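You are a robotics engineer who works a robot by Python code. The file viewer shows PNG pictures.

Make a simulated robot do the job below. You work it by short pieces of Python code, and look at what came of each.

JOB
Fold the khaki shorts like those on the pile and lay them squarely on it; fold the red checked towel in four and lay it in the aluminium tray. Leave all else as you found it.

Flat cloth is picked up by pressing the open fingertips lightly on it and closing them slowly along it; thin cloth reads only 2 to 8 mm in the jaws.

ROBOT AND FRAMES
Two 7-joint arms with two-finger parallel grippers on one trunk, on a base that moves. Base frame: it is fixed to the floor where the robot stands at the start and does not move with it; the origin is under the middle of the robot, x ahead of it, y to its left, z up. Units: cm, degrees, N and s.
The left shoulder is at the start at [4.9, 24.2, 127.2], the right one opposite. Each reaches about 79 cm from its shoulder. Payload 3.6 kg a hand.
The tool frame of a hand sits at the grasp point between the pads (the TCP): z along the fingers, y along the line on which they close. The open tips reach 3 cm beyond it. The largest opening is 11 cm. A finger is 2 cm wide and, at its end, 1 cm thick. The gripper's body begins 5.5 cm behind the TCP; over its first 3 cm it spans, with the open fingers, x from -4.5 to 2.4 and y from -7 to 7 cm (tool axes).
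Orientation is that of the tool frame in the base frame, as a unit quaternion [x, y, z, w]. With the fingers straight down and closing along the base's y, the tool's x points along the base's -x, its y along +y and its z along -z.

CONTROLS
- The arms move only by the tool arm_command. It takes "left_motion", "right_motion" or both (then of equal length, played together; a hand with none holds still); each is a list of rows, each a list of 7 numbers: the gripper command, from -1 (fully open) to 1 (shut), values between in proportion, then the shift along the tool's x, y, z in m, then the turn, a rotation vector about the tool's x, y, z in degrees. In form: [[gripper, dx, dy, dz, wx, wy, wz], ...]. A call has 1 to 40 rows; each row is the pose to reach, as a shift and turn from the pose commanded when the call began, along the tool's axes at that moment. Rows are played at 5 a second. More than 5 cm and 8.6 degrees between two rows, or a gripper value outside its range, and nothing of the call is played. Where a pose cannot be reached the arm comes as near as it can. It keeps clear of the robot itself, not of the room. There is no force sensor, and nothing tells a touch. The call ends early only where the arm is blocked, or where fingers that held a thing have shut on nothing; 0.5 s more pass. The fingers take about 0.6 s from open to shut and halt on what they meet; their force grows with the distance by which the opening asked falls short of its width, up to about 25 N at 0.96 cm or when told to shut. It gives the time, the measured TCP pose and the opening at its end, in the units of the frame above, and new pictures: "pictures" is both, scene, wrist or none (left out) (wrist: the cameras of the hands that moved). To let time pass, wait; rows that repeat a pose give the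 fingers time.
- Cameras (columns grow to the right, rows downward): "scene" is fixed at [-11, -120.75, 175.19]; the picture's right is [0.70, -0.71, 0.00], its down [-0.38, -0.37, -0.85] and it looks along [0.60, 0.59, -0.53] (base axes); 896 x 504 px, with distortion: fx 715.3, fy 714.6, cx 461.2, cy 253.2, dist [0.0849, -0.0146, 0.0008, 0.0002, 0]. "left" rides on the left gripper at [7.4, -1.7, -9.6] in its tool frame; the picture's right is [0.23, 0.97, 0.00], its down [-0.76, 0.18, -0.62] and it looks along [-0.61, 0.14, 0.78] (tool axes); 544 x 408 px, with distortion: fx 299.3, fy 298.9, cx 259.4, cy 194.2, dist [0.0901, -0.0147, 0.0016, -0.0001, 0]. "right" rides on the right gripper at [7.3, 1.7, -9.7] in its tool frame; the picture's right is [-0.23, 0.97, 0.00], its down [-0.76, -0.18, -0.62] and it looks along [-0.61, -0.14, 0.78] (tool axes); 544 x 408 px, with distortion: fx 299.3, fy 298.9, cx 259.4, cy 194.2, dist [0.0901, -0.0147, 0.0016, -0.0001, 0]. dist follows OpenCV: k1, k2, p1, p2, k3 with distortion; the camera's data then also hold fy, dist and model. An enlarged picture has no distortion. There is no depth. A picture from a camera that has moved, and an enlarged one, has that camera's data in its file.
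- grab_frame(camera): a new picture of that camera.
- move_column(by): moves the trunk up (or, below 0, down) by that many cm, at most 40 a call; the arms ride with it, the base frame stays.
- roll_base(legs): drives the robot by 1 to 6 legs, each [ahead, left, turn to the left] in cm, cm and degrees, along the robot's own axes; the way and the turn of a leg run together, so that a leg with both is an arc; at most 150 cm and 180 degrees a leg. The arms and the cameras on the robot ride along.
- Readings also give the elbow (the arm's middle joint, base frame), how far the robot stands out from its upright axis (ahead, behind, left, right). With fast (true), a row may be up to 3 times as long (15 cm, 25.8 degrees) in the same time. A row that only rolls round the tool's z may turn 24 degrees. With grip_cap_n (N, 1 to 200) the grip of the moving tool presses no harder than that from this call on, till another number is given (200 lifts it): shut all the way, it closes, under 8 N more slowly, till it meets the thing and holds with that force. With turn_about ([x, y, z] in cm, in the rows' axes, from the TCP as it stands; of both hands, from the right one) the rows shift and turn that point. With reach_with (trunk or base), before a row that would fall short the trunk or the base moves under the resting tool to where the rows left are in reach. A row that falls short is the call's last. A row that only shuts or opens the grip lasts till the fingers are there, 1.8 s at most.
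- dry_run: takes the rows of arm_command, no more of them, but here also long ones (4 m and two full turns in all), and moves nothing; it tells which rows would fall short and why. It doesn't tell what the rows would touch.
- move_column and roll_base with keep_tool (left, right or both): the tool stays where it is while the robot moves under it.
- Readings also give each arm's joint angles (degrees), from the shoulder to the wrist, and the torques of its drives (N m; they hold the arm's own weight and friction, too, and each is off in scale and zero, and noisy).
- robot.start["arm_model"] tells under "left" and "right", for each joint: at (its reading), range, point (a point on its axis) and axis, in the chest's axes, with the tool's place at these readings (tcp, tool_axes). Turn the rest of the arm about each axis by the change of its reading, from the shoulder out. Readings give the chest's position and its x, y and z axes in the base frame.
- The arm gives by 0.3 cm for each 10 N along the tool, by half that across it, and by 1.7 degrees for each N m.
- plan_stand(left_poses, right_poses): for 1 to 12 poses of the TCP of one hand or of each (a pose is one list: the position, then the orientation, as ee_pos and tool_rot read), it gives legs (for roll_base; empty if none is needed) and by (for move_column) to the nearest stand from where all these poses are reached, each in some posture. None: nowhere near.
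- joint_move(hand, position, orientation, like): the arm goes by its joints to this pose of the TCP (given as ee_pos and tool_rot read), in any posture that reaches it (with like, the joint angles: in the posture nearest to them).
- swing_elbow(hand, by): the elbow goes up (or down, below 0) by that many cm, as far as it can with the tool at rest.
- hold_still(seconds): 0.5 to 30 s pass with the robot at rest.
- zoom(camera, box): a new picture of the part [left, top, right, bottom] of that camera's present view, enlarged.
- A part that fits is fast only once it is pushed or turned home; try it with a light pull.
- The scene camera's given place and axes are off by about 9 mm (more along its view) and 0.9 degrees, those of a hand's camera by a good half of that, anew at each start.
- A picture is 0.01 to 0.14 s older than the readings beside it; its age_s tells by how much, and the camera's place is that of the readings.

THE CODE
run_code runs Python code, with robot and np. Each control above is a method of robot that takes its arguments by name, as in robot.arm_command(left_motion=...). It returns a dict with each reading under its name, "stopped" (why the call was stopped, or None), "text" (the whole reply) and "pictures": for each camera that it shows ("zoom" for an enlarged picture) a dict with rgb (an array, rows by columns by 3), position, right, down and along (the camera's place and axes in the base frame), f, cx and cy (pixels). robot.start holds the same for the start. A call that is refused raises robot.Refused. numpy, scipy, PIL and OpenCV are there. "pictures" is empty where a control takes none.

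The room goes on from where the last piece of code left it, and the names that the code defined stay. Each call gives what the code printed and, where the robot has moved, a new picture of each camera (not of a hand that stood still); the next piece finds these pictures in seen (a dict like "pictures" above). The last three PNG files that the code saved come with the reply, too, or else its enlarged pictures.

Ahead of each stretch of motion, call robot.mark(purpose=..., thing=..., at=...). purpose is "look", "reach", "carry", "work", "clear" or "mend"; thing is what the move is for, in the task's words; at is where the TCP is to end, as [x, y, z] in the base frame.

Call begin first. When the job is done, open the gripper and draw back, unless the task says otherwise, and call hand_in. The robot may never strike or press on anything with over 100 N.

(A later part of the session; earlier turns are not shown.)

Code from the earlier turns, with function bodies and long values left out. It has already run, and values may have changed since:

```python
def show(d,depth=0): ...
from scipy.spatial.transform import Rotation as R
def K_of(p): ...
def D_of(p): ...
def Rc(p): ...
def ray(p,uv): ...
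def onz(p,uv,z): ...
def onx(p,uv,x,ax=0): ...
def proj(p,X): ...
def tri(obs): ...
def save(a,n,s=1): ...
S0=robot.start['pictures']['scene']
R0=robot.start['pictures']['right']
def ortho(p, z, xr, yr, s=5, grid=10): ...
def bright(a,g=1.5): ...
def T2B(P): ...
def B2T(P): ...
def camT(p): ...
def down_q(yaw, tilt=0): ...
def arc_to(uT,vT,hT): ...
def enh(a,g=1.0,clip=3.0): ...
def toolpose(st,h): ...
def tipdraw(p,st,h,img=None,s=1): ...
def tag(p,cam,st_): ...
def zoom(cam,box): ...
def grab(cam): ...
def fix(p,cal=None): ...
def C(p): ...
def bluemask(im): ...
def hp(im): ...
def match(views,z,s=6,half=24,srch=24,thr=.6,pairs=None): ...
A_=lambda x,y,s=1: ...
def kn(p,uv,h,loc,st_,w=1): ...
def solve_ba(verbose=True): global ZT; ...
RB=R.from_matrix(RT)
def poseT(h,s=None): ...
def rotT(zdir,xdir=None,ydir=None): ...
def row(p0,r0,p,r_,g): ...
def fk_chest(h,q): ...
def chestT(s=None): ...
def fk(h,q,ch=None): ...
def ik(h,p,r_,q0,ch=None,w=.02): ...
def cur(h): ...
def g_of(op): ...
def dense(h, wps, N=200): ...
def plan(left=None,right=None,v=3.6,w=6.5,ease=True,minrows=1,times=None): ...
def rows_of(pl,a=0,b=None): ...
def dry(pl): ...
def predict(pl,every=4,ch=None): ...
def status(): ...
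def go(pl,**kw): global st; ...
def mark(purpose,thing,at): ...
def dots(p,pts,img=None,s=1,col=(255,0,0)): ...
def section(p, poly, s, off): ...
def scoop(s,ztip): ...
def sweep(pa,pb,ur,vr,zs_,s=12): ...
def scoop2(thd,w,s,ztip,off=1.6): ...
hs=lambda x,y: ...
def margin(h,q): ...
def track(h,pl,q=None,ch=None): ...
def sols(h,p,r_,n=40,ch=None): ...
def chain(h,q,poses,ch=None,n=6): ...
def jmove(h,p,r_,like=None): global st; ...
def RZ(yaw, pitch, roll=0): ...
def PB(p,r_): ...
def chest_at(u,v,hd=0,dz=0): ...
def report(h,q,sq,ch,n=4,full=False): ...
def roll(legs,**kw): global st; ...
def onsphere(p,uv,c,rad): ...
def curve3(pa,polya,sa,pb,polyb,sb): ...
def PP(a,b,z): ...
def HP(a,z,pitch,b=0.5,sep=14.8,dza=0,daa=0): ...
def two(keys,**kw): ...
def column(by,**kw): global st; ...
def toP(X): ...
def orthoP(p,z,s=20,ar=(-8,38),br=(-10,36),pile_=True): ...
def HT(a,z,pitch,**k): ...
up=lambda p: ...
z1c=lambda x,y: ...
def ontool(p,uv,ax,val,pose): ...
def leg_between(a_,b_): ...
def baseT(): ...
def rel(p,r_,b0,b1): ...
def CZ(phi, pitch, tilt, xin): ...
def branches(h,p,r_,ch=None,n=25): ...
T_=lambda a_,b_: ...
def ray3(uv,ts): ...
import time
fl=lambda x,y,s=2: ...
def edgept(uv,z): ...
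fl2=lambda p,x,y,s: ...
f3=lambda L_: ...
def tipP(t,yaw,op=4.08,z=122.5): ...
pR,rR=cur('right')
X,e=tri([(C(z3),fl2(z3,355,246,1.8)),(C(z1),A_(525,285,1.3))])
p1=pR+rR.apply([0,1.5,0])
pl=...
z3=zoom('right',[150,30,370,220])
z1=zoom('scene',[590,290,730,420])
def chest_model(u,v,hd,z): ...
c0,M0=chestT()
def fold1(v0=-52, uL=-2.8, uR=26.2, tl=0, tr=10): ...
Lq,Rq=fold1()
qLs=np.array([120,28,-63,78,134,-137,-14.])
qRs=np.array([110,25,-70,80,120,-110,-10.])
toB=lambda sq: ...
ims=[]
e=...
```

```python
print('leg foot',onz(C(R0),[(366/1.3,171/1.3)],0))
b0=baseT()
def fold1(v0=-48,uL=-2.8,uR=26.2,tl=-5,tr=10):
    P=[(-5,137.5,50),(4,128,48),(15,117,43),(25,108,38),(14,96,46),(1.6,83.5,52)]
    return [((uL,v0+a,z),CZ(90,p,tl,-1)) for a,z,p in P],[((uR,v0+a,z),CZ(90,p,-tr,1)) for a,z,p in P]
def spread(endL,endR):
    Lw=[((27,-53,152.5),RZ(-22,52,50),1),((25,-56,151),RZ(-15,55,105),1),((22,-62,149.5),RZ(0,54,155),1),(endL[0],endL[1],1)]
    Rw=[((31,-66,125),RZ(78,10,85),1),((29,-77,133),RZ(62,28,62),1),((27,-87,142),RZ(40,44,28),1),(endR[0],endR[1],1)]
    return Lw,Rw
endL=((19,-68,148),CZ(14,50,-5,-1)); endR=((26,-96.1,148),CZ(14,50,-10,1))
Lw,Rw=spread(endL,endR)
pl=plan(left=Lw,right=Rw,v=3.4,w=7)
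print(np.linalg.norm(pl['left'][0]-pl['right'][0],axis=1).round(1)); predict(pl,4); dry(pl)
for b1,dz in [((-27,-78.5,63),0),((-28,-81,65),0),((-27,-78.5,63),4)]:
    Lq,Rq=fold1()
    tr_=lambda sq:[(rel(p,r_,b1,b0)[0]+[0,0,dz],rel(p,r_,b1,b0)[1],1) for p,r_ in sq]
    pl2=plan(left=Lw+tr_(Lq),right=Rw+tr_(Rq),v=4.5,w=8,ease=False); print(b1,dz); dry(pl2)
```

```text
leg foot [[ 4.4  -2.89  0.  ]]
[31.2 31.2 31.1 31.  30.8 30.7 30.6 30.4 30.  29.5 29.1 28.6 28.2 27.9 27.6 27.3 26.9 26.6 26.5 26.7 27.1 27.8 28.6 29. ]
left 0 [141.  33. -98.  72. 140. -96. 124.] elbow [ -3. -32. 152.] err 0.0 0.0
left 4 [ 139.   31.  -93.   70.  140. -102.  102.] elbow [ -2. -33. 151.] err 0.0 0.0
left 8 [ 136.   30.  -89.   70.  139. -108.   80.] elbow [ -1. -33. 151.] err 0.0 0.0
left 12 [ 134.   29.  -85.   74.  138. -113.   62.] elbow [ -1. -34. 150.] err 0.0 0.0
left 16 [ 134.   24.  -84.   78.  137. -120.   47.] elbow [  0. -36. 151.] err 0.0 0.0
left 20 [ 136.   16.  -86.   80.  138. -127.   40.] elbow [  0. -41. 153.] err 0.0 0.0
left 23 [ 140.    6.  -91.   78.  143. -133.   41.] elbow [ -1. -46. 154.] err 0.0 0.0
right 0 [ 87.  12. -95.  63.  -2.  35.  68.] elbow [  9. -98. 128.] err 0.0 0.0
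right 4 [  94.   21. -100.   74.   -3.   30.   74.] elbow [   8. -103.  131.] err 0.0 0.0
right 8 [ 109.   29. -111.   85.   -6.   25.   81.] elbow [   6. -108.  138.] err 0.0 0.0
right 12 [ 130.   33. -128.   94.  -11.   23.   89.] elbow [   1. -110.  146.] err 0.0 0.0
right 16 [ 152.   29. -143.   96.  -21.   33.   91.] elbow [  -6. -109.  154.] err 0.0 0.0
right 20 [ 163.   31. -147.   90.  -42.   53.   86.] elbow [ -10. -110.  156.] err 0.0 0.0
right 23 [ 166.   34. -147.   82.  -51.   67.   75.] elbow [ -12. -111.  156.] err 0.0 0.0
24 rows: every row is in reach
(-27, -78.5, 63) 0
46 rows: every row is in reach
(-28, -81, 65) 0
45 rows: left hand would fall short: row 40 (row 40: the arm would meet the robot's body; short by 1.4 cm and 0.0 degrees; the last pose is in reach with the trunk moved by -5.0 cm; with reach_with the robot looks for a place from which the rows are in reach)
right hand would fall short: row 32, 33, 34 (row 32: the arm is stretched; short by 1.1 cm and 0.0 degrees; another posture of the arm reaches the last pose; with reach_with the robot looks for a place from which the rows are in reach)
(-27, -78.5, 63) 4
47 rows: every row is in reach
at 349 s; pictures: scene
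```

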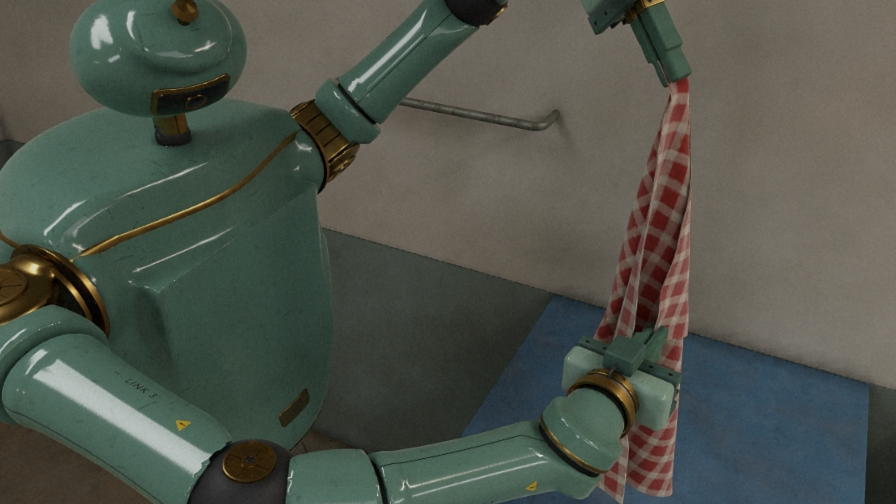

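```python
def strain(pl,Wd=32.5):
    Pl=np.array([[x,0,z] for x in(-1,1) for z in(0,2.8)]); out=[]
    mL=np.c_[1.7-Pl[:,0],.3+Pl[:,2]]; mR=np.c_[Wd-1.2+Pl[:,0],-.25+Pl[:,2]]
    Dm=np.linalg.norm(mL[:,None]-mR[None],axis=2)
    for pa,ra,pb,rb in zip(pl['left'][0],pl['left'][1],pl['right'][0],pl['right'][1]):
        A=pa+ra.apply(Pl);B=pb+rb.apply(Pl); out.append((np.linalg.norm(A[:,None]-B[None],axis=2)-Dm).max())
    return np.array(out)
print(strain(pl).round(1))
print(strain({'left':([cur('left')[0]],[cur('left')[1]]),'right':([cur('right')[0]],[cur('right')[1]])}))
```

```text
[ 2.9  2.9  2.9  2.8  2.7  2.6  2.5  2.3  1.8  1.3  0.7  0.2 -0.3 -0.7 -1.2 -1.7 -2.2 -2.7 -2.9 -2.8 -2.4 -1.7 -0.9 -0.4]
[2.84]
at 349 s; pictures: none, as the robot has not moved
```

```python
mark('work','red checked towel',endR[0])
go(pl); status()
time.sleep(1)
z2=zoom('scene',[200,0,896,504])
```

```text
left p [ 19.05 -68.01 147.99] z [ 0.6   0.24 -0.76] x [-0.3   0.95  0.07] open 0.24 elbow [ -1. -46. 154.] q [ 140.    6.  -91.   78.  143. -132.   41.] dev [ 0.05 -0.01 -0.01]
right p [ 25.97 -96.13 147.9 ] z [ 0.57  0.32 -0.76] x [ 0.35 -0.93 -0.13] open 0.19 elbow [  -9. -115.  152.] q [ 154.   43. -124.   82.  -76.   79.   82.] dev [-0.03 -0.03 -0.1 ]
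base [-26.28 -70.82] hd 0.1 chest [-24.17 -70.79 131.49] bow 3.3 [-42.8, 33.5] [55.0, 31.0, 31.0, 52.0] t 354.8
at 356 s; pictures: scene, right, left, 465_zoom.png
```

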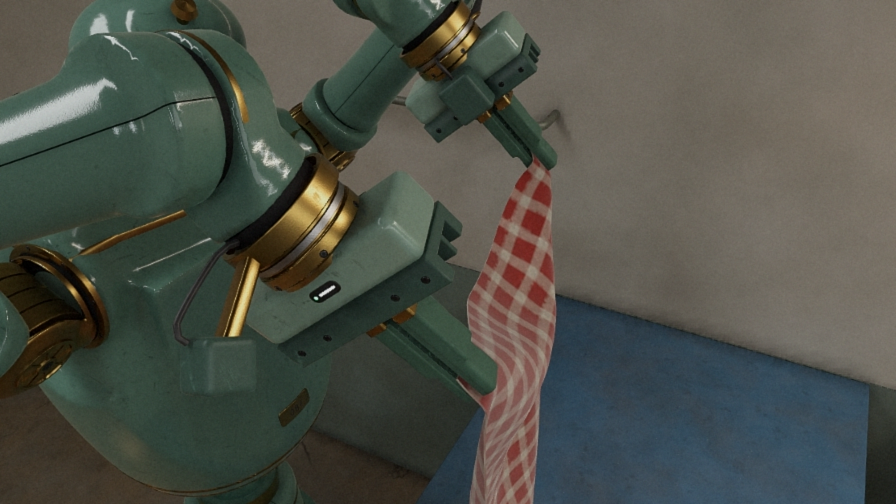

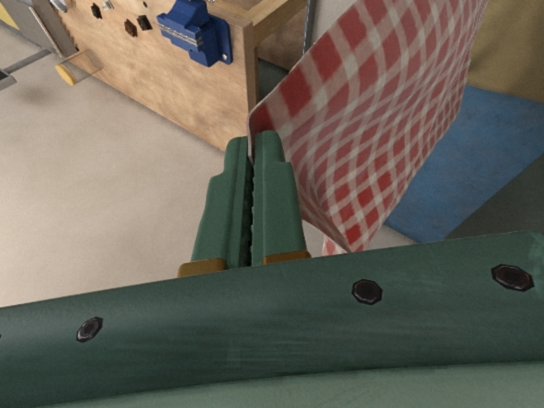

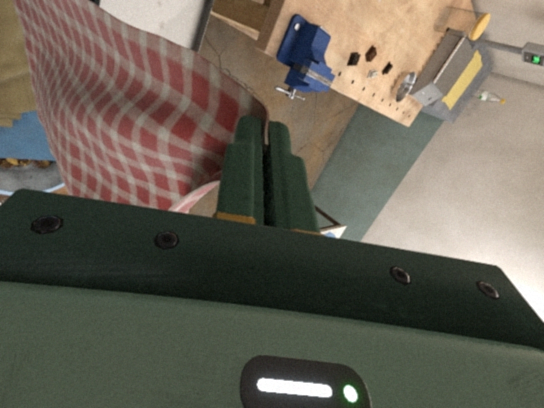

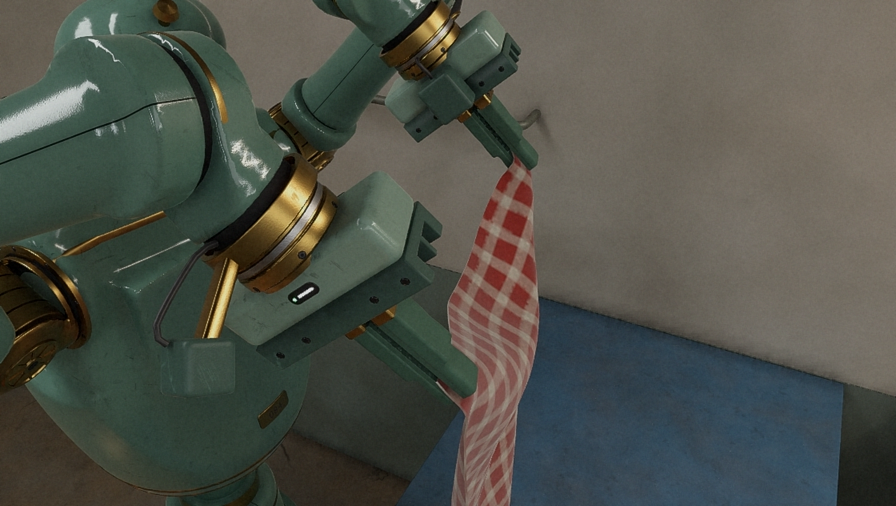

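```python
mark('carry','red checked towel',(19,-43.5,148))
roll([arc_to(-27,-78.5,63)])
status()
st=robot.hold_still(seconds=1.0)
Sc8=grab('scene')
z2=zoom('scene',[330,0,680,460]); save(bright(z2['rgb'],1.6),'z2.png',1.6)
```

```text
stopped None
left p [ -8.93 -36.87 148.01] z [ 0.06  0.64 -0.76] x [-0.98  0.17  0.06] open 0.24 elbow [-37. -44. 154.] q [ 140.    6.  -91.   78.  143. -132.   41.] dev None
right p [ 19.21 -43.54 147.93] z [-0.02  0.65 -0.76] x [ 0.98 -0.12 -0.13] open 0.19 elbow [ 20. -83. 152.] q [ 154.   43. -124.   82.  -76.   79.   82.] dev None
base [-26.71 -78.4 ] hd 62.8 chest [-26.18 -76.59 131.48] bow 3.3 [-42.8, 33.5] [55.0, 30.0, 31.0, 52.0] t 360.0
at 362 s; pictures: scene, right, left, z2.png
```

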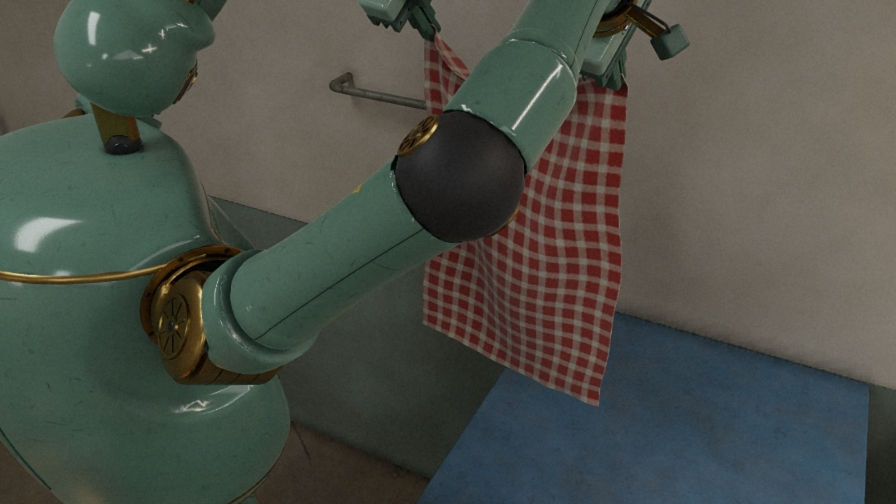

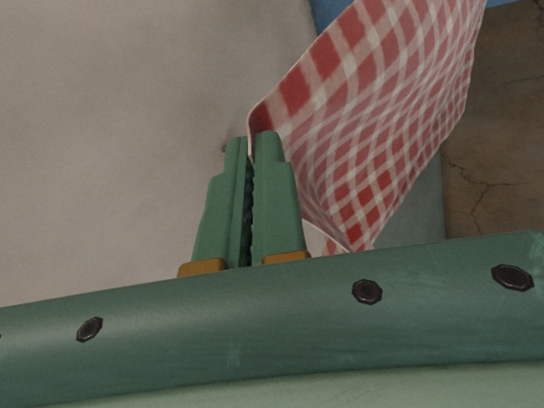

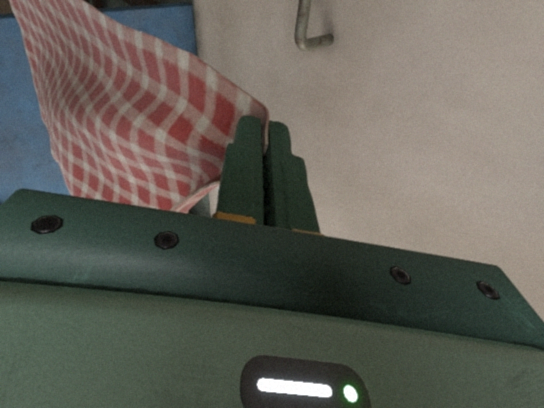

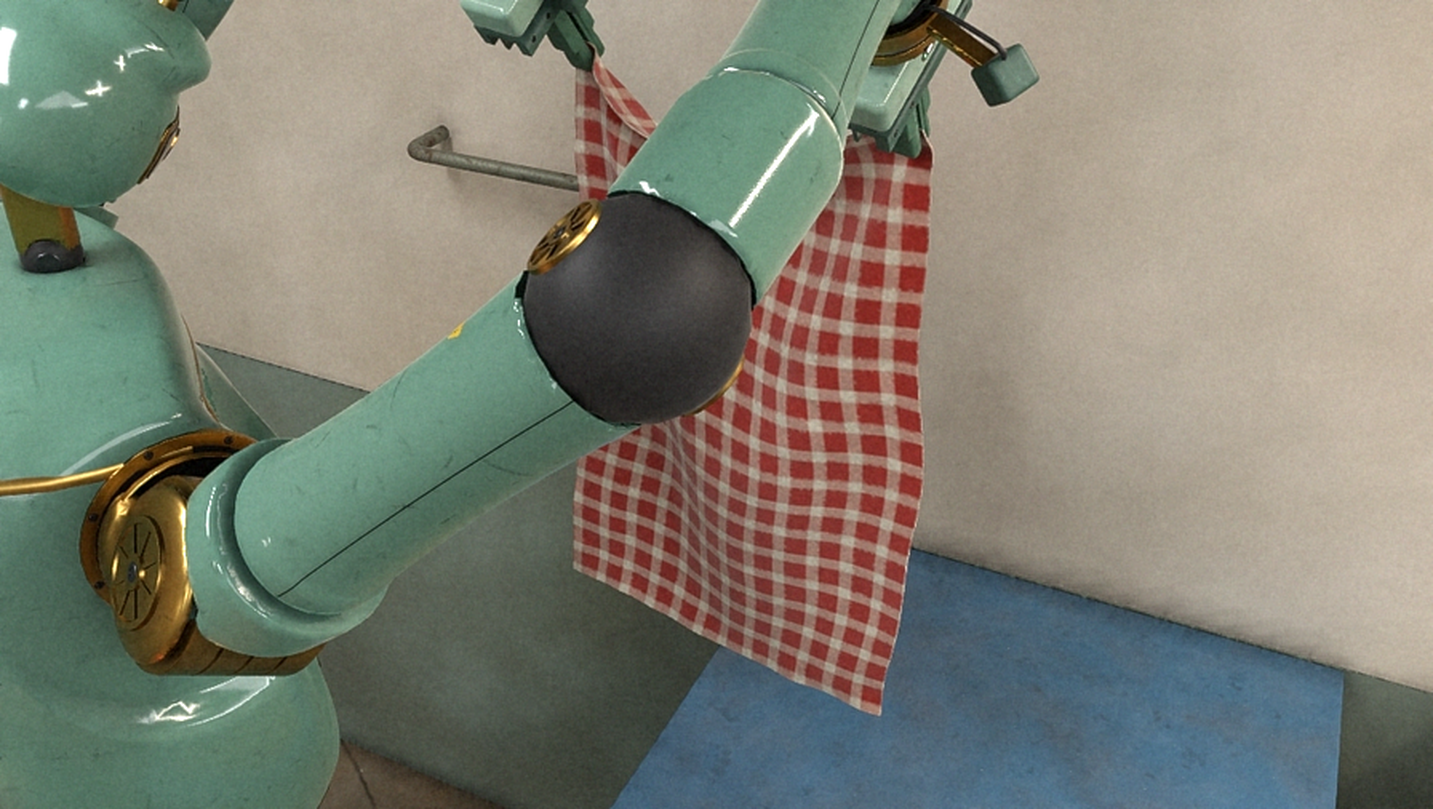

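```python
pL,rL=poseT('left'); pR,rR=poseT('right')
tL=pL+rL.apply([0,0,3]); tR=pR+rR.apply([0,0,3]); print(tL,tR)
nrm=np.cross(tR-tL,[0,0,1.]); nrm/=np.linalg.norm(nrm)
def onplane(p,uv,P0,n):
    c_=C(p); d=ray(c_,uv); o=np.array(c_['position']); return o+d*(((P0-o)@n)/(d@n))[:,None]
for off in (-1.5,0,1.5):
    X=onplane(z2,[A_(573,567,1.6),A_(881,714,1.6),A_(932,150,1.6),A_(576,72,1.6)],tL-nrm*off,nrm); print(off,X.round(1),np.linalg.norm(X[0]-X[1]),np.linalg.norm(X[2]-X[3]))
z4=zoom('scene',[410,290,620,420]); save(bright(z4['rgb'],1.8),'z4.png',1.5)
```

```text
[ -8.61 -34.92 145.67] [ 19.31 -41.59 145.64]
-1.5 [[-12.4 -35.6  93. ]
 [ 23.  -44.   95.5]
 [ 21.4 -43.6 145.6]
 [ -9.6 -36.2 144.7]] 36.562107189842884 31.835214323421873
0 [[-13.5 -33.7  91.3]
 [ 22.7 -42.4  93.9]
 [ 21.  -42.  145. ]
 [-10.6 -34.4 144.1]] 37.312763731580446 32.48882303818799
1.5 [[-14.6 -31.9  89.6]
 [ 22.3 -40.8  92.3]
 [ 20.6 -40.3 144.4]
 [-11.6 -32.7 143.5]] 38.06342027331801 33.142431752954096
at 362 s; pictures: z4.png
```

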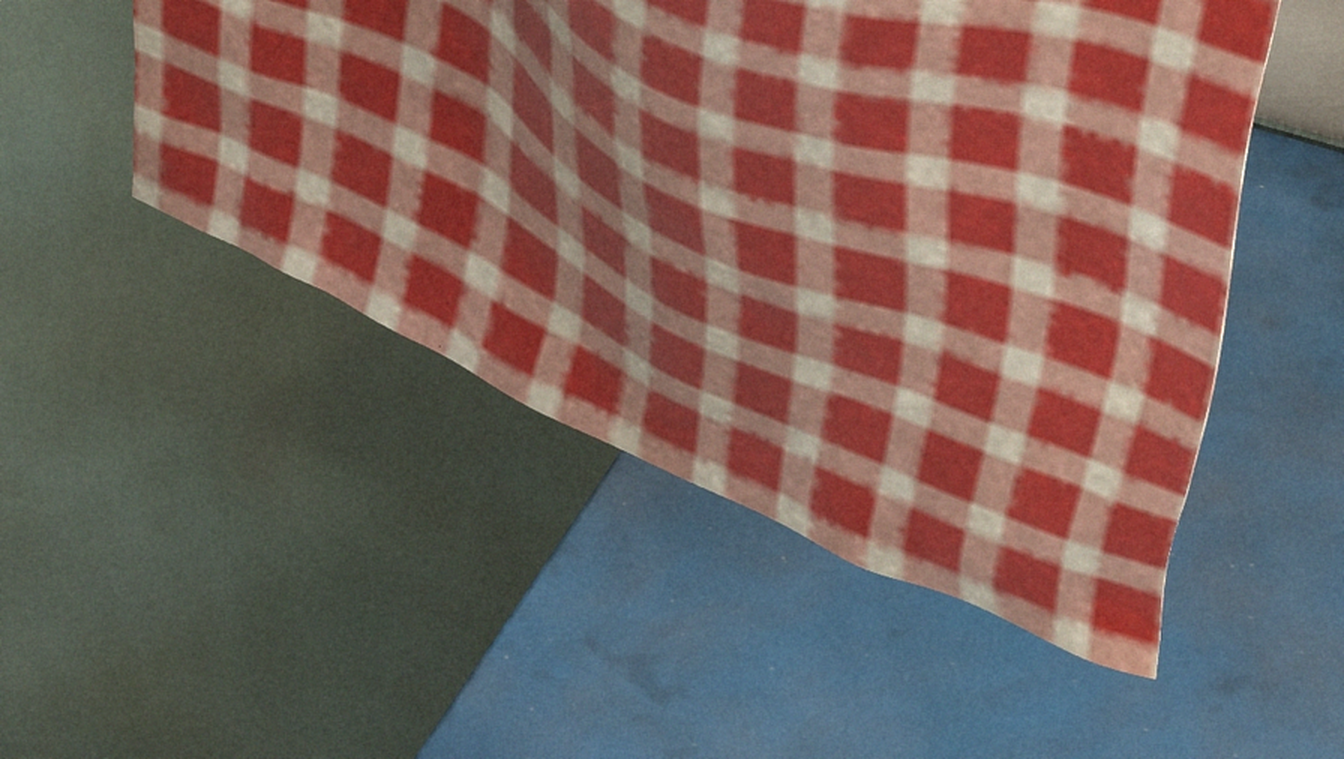

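```python
def fold1(v0,uL=-2.8,uR=29.0,tl=-5,tr=3,P=None):
    P=P or [(-3,139,50),(-1.5,135,50),(6,128.5,47),(16,118.5,41),(25.5,108.5,35),(17,102,42),(8,93,48),(1.6,83.5,52)]
    return [((uL,v0+a,z),CZ(90,p,tl,-1),1) for a,z,p in P],[((uR,v0+a,z),CZ(90,p,-tr,1),1) for a,z,p in P]
for v0 in (-48,-50,-52):
  for dz in (0,5):
    Lq,Rq=fold1(v0); sh=lambda sq:[(np.array(p)+[0,0,dz],r_,g) for p,r_,g in sq]
    pl2=plan(left=sh(Lq),right=sh(Rq),v=3.6,w=7,ease=False); print(v0,dz); dry(pl2)
Lq,Rq=fold1(-50); predict(plan(left=Lq,right=Rq,v=3.6,w=7,ease=False),4)
```

```text
-48 0
33 rows: every row is in reach
-48 5
35 rows: every row is in reach
-50 0
35 rows: every row is in reach
-50 5
36 rows: left hand would fall short: row 5, 6, 7 (row 5: joint 5 at its end (1 is at the shoulder); short by 0.6 cm and 1.0 degrees; another posture of the arm reaches the last pose; with reach_with the robot looks for a place from which the rows are in reach)
-52 0
36 rows: left hand would fall short: row 36 (row 36: the arm would meet the robot's body; short by 1.4 cm and 0.0 degrees; the last pose is in reach with the trunk moved by -5.0 cm; with reach_with the robot looks for a place from which the rows are in reach)
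-52 5
38 rows: left hand would fall short: row 5, 6, 7, 8 (row 5: joint 5 at its end (1 is at the shoulder); short by 1.2 cm and 1.0 degrees; another posture of the arm reaches the last pose; with reach_with the robot looks for a place from which the rows are in reach)
left 0 [ 145.    1.  -93.   78.  149. -132.   47.] elbow [-36. -47. 156.] err 0.0 0.0
left 4 [ 153.  -15.  -98.   75.  161. -128.   62.] elbow [-30. -55. 157.] err 0.0 0.0
left 8 [ 146.  -17. -102.   83.  153. -119.   69.] elbow [-28. -53. 154.] err 0.0 0.0
left 12 [ 133.  -13. -110.   88.  133. -113.   68.] elbow [-27. -47. 150.] err 0.0 0.0
left 16 [ 120.  -11. -119.   86.  114. -107.   66.] elbow [-27. -43. 144.] err 0.0 0.0
left 20 [ 106.   -9. -127.   73.   95.  -97.   59.] elbow [-26. -40. 136.] err 0.0 0.0
left 24 [  99.  -13. -130.   73.   93.  -96.   65.] elbow [-25. -41. 133.] err 0.0 0.0
left 28 [  91.  -20. -132.   73.   95.  -97.   75.] elbow [-22. -44. 128.] err 0.0 0.0
left 32 [  72.  -23. -129.   63.   86. -101.   76.] elbow [-22. -48. 120.] err 0.0 0.0
left 34 [  58.  -23. -122.   53.   72. -103.   71.] elbow [-24. -51. 114.] err 0.0 0.0
right 0 [ 156.   49. -125.   85.  -77.   82.   77.] elbow [ 21. -85. 151.] err 0.0 0.0
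right 4 [ 160.   63. -130.   90.  -81.   85.   62.] elbow [ 24. -91. 146.] err 0.0 0.0
right 8 [ 152.   68. -133.   97.  -83.   72.   64.] elbow [ 25. -91. 142.] err 0.0 0.0
right 12 [ 133.   59. -129.   91.  -77.   50.   70.] elbow [ 26. -84. 141.] err 0.0 0.0
right 16 [ 114.   49. -123.   79.  -70.   33.   69.] elbow [ 26. -77. 138.] err 0.0 0.0
right 20 [  91.   33. -106.   50.  -59.   29.   50.] elbow [ 22. -68. 129.] err 0.0 0.0
right 24 [  86.   38. -108.   57.  -59.   23.   51.] elbow [ 23. -70. 127.] err 0.0 0.0
right 28 [  84.   48. -117.   71.  -62.   15.   57.] elbow [ 25. -76. 126.] err 0.0 0.0
right 32 [  70.   51. -111.   70.  -60.   12.   49.] elbow [ 25. -79. 122.] err 0.0 0.0
right 34 [  59.   51. -102.   65.  -57.   14.   39.] elbow [ 24. -80. 119.] err 0.0 0.0
at 362 s; pictures: scene
```

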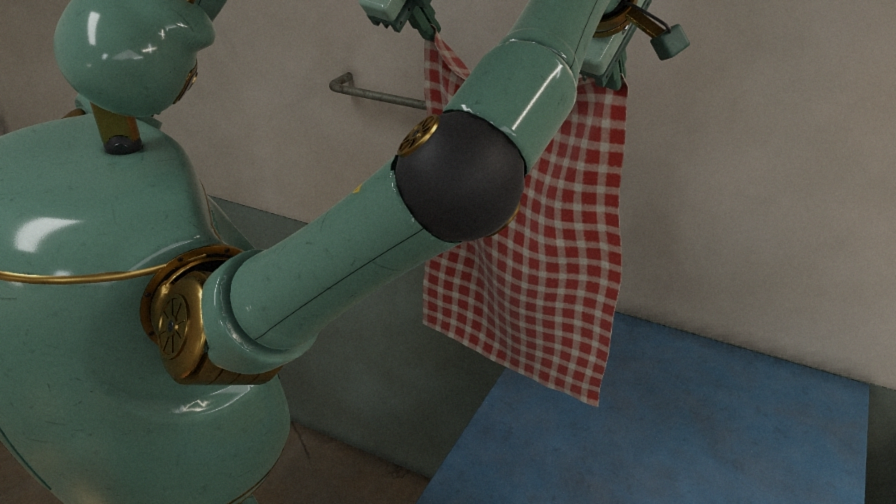

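```python
V0=-48
Lq,Rq=fold1(V0,P=[(-3,138.5,50)])
mark('work','red checked towel',Rq[-1][0])
pl=plan(left=Lq,right=Rq,v=1.7,w=4)
print(strain(pl,35.4).round(1))
if dry(pl): go(pl)
status()
z2=zoom('scene',[380,100,760,504]); save(bright(z2['rgb'],1.6),'z2.png',1.6)
```

```text
[-3.2 -3.1 -2.9 -2.7 -2.5 -2.2 -2.  -1.7 -1.4 -1.1 -0.8 -0.6 -0.5]
13 rows: every row is in reach
left p [ -2.91 -51.   138.57] z [-0.09  0.64 -0.77] x [-1.   -0.05  0.07] open 0.24 elbow [-29. -54. 155.] q [ 150.  -16. -101.   78.  158. -125.   66.] dev [-0.11  0.    0.07]
right p [ 28.8  -50.92 138.56] z [-0.05  0.64 -0.77] x [ 1.    0.03 -0.04] open 0.19 elbow [ 25. -90. 142.] q [ 146.   67. -118.   92.  -88.   84.   62.] dev [-0.2   0.08  0.06]
base [-26.71 -78.39] hd 62.8 chest [-26.11 -76.57 131.44] bow 3.3 [-42.8, 33.5] [53.0, 30.0, 31.0, 59.0] t 366.0
at 366 s; pictures: scene, right, left, z2.png
```

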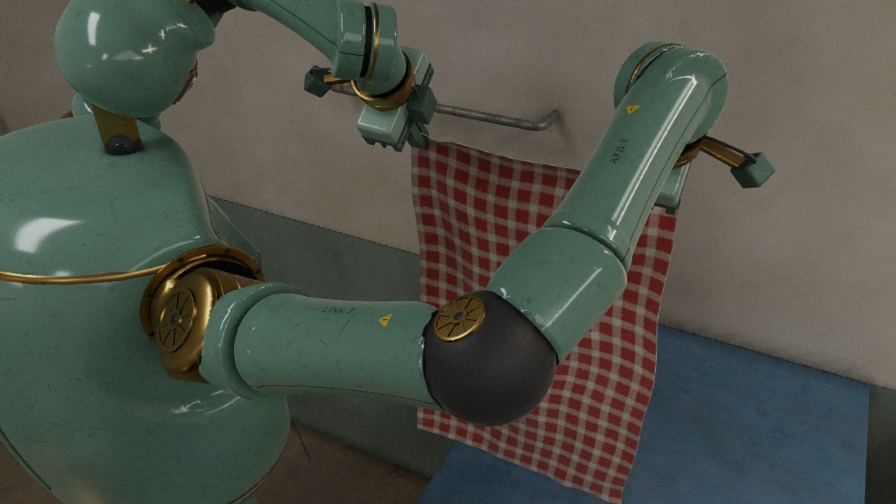

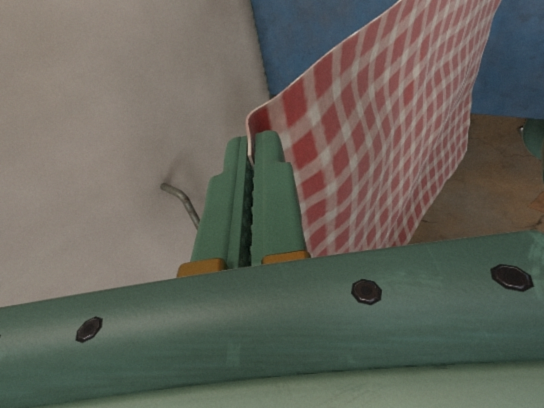

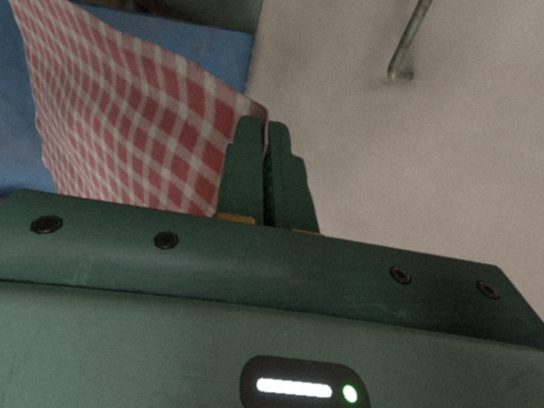

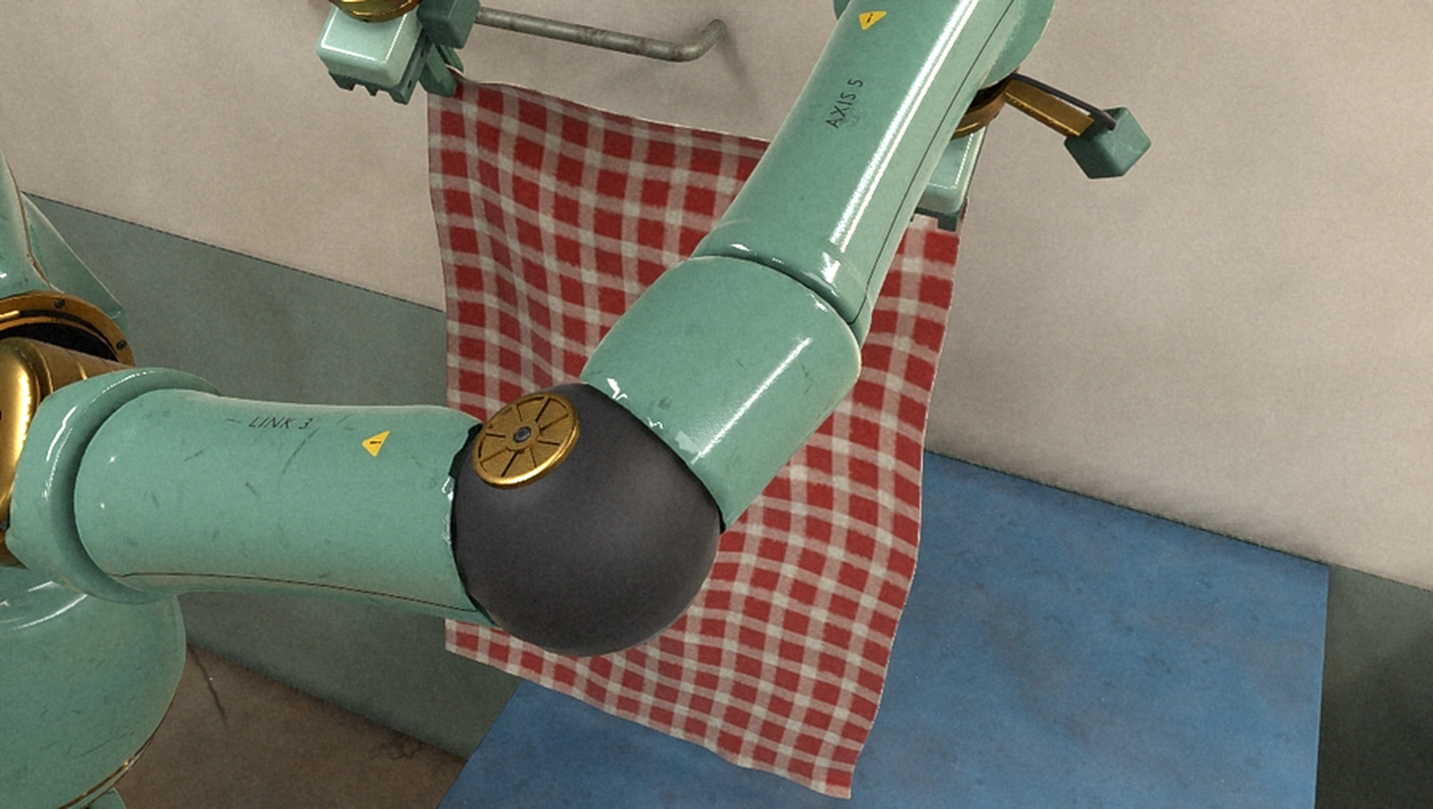

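```python
for i in range(3):
    Sx=zoom('scene',[400,390,480,440]); Rx=zoom('right',[430,110,500,180])
    if i==0: save(bright(Sx['rgb'],1.8),'a.png'); save(bright(Rx['rgb'],1.8),'b.png',1.3)
    break
print(tri([(C(z2),A_(446,648,1.6)),(C(seen['right']) if False else C(grab('right')),(467,148))]))
for off in (-1,0,1): print(onx(C(z2),[A_(446,648,1.6),A_(851,798,1.6)],-49+off,1))
```

```text
(array([ -5.55, -49.33,  83.45]), [0.021999163892588363, 0.021999163892590785])
[[ -5.15 -50.    84.29]
 [ 29.84 -50.    84.89]]
[[ -5.77 -49.    83.06]
 [ 29.69 -49.    83.66]]
[[ -6.4  -48.    81.82]
 [ 29.53 -48.    82.43]]
at 367 s; pictures: a.png, b.png
```

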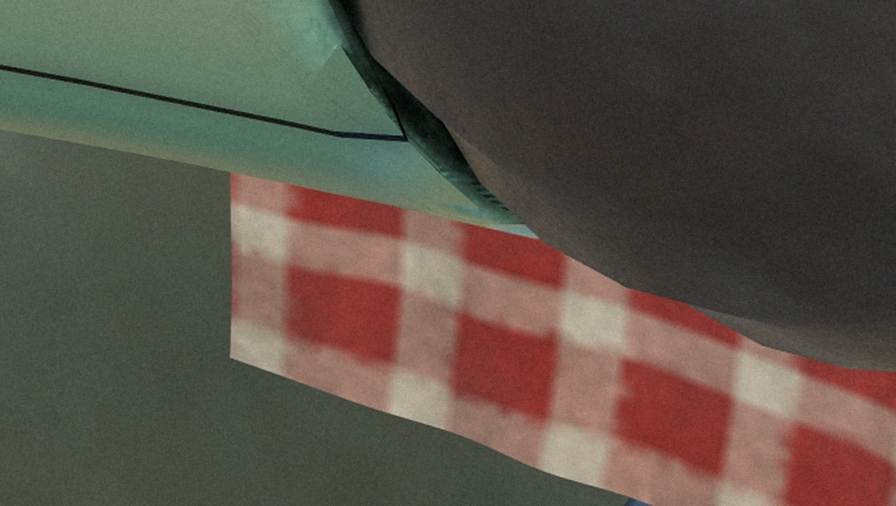

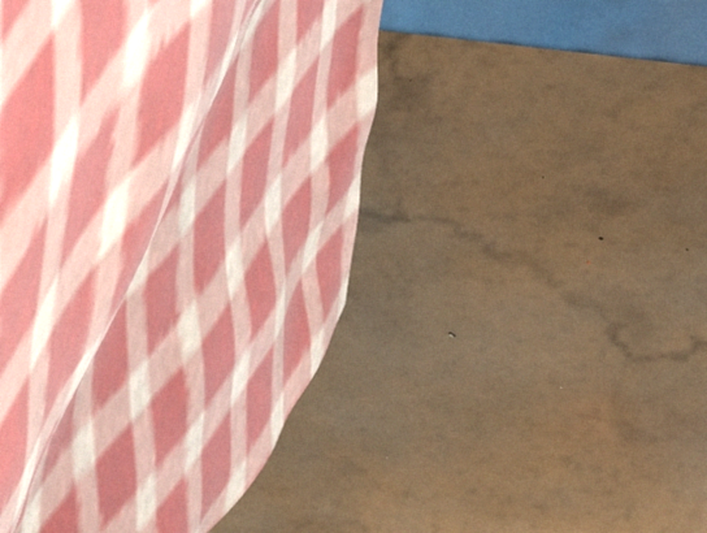

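```python
P=[(-2.0,135.2,50),(5.5,128.8,47),(15.5,119,41),(25.5,108.8,35)]
Lq,Rq=fold1(V0,P=P)
du=[0.9,0.9,0.7,0.4]
Lq=[(np.array(p)+[d,0,0],r_,g) for (p,r_,g),d in zip(Lq,du)]; Rq=[(np.array(p)+[d,0,0],r_,g) for (p,r_,g),d in zip(Rq,du)]
mark('work','red checked towel',Rq[-1][0])
pl=plan(left=Lq,right=Rq,v=2.6,w=5,times=[3,3,4,4])
if dry(pl): go(pl)
status()
z2=zoom('scene',[380,200,800,504]); save(bright(z2['rgb'],1.6),'z2.png',1.6)
```

```text
20 rows: every row is in reach
left p [ -2.51 -22.36 108.8 ] z [-0.09  0.82 -0.57] x [-1.   -0.07  0.05] open 0.22 elbow [-27. -39. 132.] q [  98.   -7. -123.   64.   85.  -98.   54.] dev [-0.11  0.14  0.  ]
right p [ 29.16 -22.38 108.79] z [-0.05  0.82 -0.57] x [ 1.    0.04 -0.03] open 0.19 elbow [ 17. -63. 126.] q [ 82.  20. -91.  25. -60.  38.  32.] dev [-0.24  0.12 -0.01]
base [-26.71 -78.4 ] hd 62.8 chest [-26.09 -76.52 131.5 ] bow 3.3 [-42.8, 33.5] [79.0, 30.0, 30.0, 39.0] t 371.8
at 372 s; pictures: scene, right, left, z2.png
```

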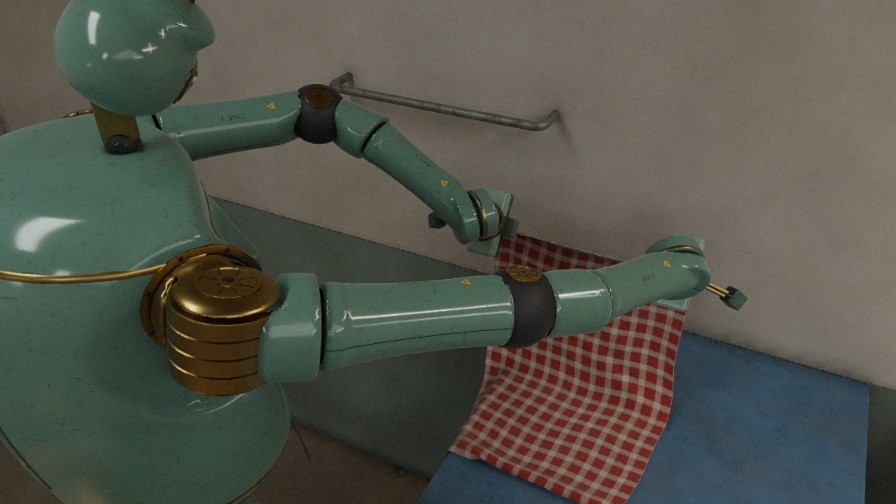

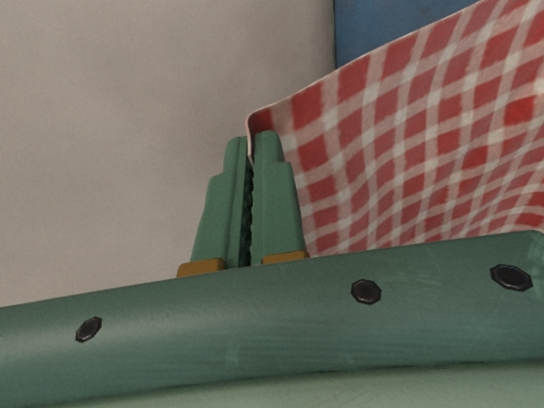

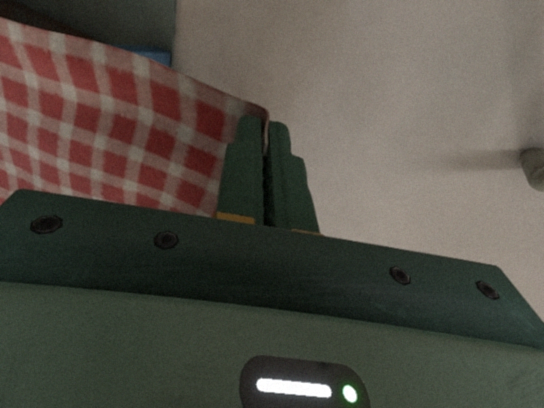

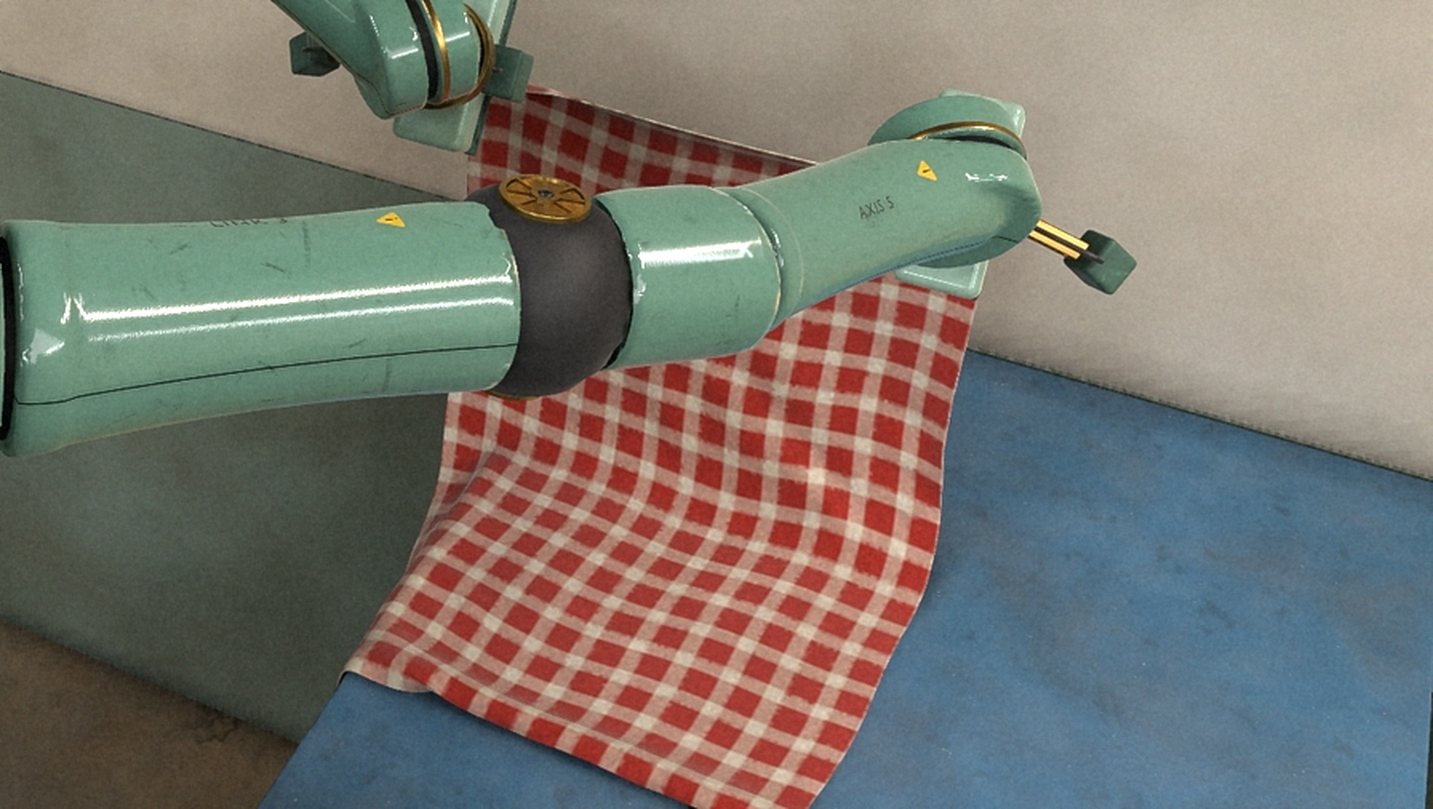

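```python
z4=zoom('scene',[430,390,660,504]); save(bright(z4['rgb'],1.9),'z4.png',1.6)
Sx=grab('scene'); save(bright(ortho(C(z2),80.3,(-12,42),(-62,-12),16,5),1.7),'o.png')
```

```text
at 372 s; pictures: z4.png, o.png
```

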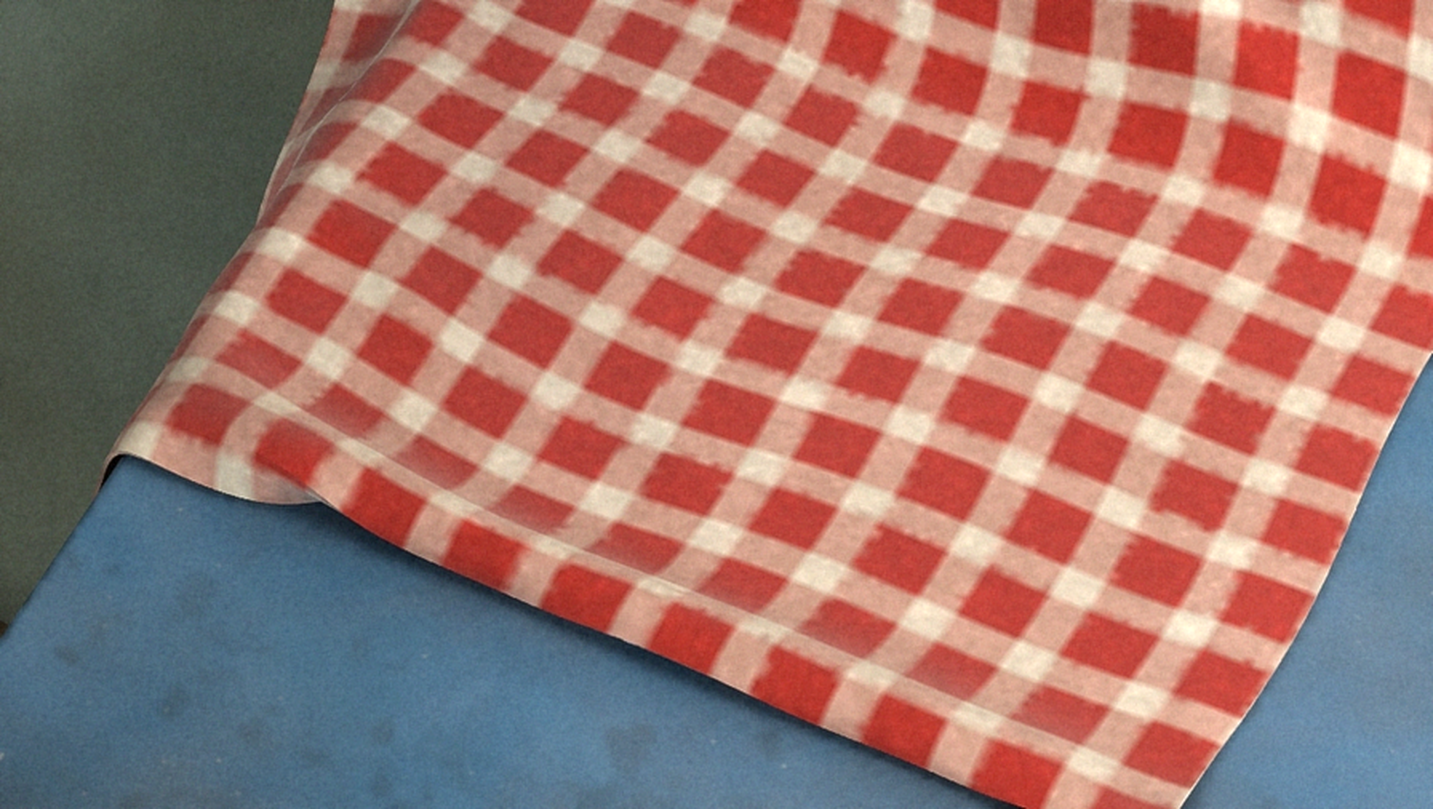

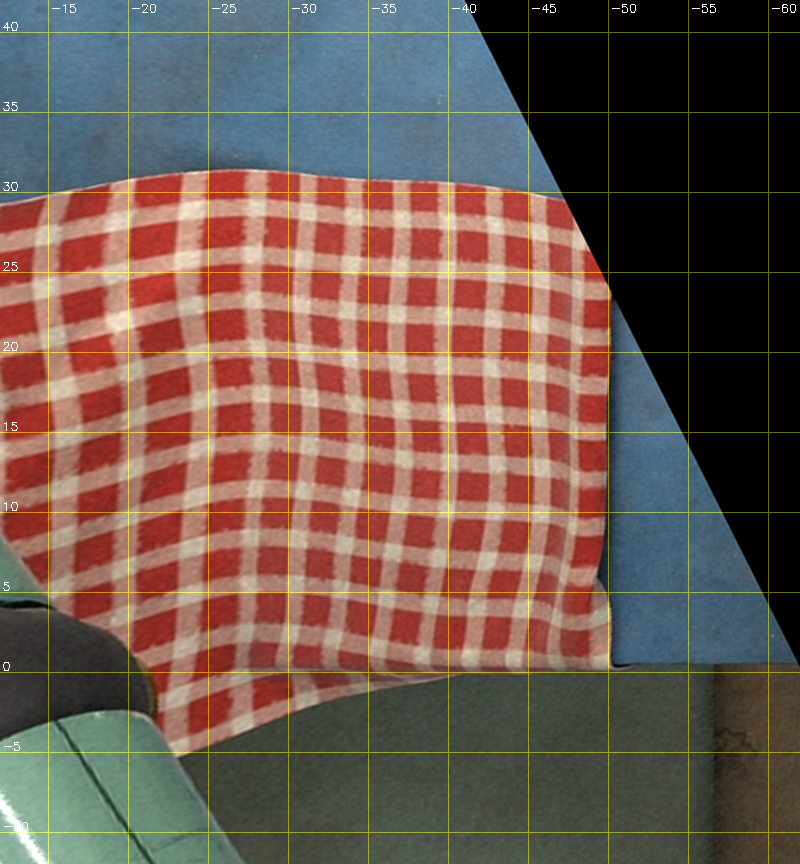

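```python
def path2(P,dus,tl=-5,tr=3,uL=-0.85,W=31.9):
    return [(np.array([uL+d,V0+a,z]),CZ(90,p,tl,-1),1) for (a,z,p),d in zip(P,dus)],[(np.array([uL+W+d,V0+a,z]),CZ(90,p,-tr,1),1) for (a,z,p),d in zip(P,dus)]
Pup=[(11,123.5,44),(-1,135.5,49),(-8.5,137.5,50)]; dUp=[-1.2,-0.6,1.0]
Pdn=[(-6,134.4,50),(0,133.2,49),(5,131.5,47),(13,124,43),(25,109,34)]; dDn=[1.0,1.0,0.8,0.3,0]
Pret=[(17,102,42),(8,93,48),(0,83.5,52)]
La,Ra=path2(Pup,dUp); Lb_,Rb_=path2(Pdn,dDn); Lc_,Rc_=path2(Pret,[0,0,0])
dry(plan(left=La+Lb_+Lc_,right=Ra+Rb_+Rc_,v=4.5,w=8,ease=False))
```

```text
31 rows: left hand would fall short: row 11, 12, 31 (row 11: joint 2 at its end (1 is at the shoulder); short by 1.7 cm and 0.0 degrees; the last pose is in reach with the trunk moved by -5.0 cm; with reach_with the robot looks for a place from which the rows are in reach)
at 372 s; pictures: scene
```

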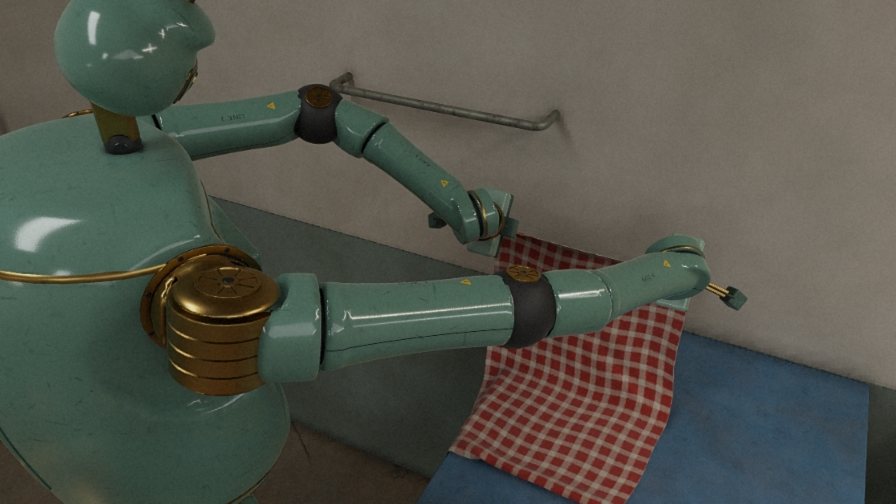

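```python
for tl,a0 in [(5,-8.5),(5,-7),(10,-7),(0,-6)]:
    Pup=[(11,123.5,44),(0,134.5,49),(a0,137.5,52)]
    Pdn=[(a0+2.5,134.4,51),(a0+8.5,133.2,49),(a0+13.5,131.5,47),(14,124,43),(25.5,109,34)]
    La,Ra=path2(Pup,dUp,tl=tl); Lb_,Rb_=path2(Pdn,dDn,tl=tl); Lc_,Rc_=path2([(17,102,42),(8,93,48),(1,83.5,52)],[0,0,0],tl=tl)
    print(tl,a0); dry(plan(left=La+Lb_+Lc_,right=Ra+Rb_+Rc_,v=4.5,w=8,ease=False))
```

```text
5 -8.5
32 rows: right hand would fall short: row 23 (row 23: the arm is stretched; short by 0.8 cm and 0.0 degrees; another posture of the arm reaches the last pose; with reach_with the robot looks for a place from which the rows are in reach)
5 -7
32 rows: right hand would fall short: row 23, 24, 25, 26, 27, 28, 29, 30, 31, 32 (row 23: the arm is stretched; short by 1.0 cm and 0.0 degrees; another posture of the arm reaches the last pose; with reach_with the robot looks for a place from which the rows are in reach)
10 -7
32 rows: right hand would fall short: row 23, 24, 25, 26, 27, 28, 29, 30, 31, 32 (row 23: the arm is stretched; short by 1.0 cm and 0.0 degrees; another posture of the arm reaches the last pose; with reach_with the robot looks for a place from which the rows are in reach)
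0 -6
31 rows: right hand would fall short: row 22 (row 22: the arm is stretched; short by 0.8 cm and 0.0 degrees; another posture of the arm reaches the last pose; with reach_with the robot looks for a place from which the rows are in reach)
at 372 s; pictures: scene
```

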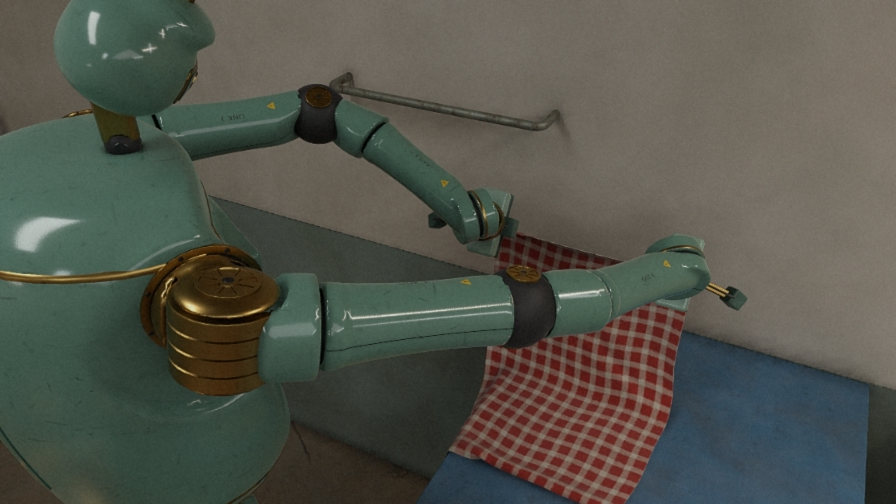

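```python
a0=-8.5
Pup=[(11,123.5,44),(-1,135.5,49),(a0,137.8,52)]
Pdn=[(a0+2.5,134.4,51),(a0+8.5,133.2,49),(a0+13.5,131.5,47),(14,123.5,41),(24.3,109,28)]
La,Ra=path2(Pup,dUp,tl=5); Lb_,Rb_=path2(Pdn,dDn,tl=3,tr=0); Lc_,Rc_=path2([(16,102,40),(7,93,48),(0,83.5,52)],[0,0,0],tl=5)
ok=dry(plan(left=La+Lb_+Lc_,right=Ra+Rb_+Rc_,v=4.5,w=8,ease=False))
pl=plan(left=La,right=Ra,v=3.2,w=6,times=[3,3,4.5])
mark('mend','red checked towel',Ra[-1][0])
if ok and dry(pl): go(pl)
status()
z2=zoom('scene',[380,200,800,504]); save(bright(z2['rgb'],1.6),'z2.png',1.6)
```

```text
31 rows: every row is in reach
19 rows: every row is in reach
left p [  0.   -56.46 137.79] z [ 0.09  0.61 -0.79] x [-1.    0.05 -0.07] open 0.22 elbow [-28. -55. 155.] q [ 148.  -20.  -93.   79.  150. -119.   69.] dev [-0.15  0.04 -0.01]
right p [ 31.86 -56.41 137.82] z [-0.05  0.61 -0.79] x [ 1.    0.03 -0.05] open 0.19 elbow [ 26. -93. 140.] q [ 150.   74. -118.   92.  -94.   94.   52.] dev [-0.19  0.09  0.02]
base [-26.71 -78.39] hd 62.8 chest [-26.09 -76.57 131.42] bow 3.3 [-42.8, 33.5] [49.0, 30.0, 31.0, 60.0] t 376.5
at 377 s; pictures: scene, right, left, z2.png
```

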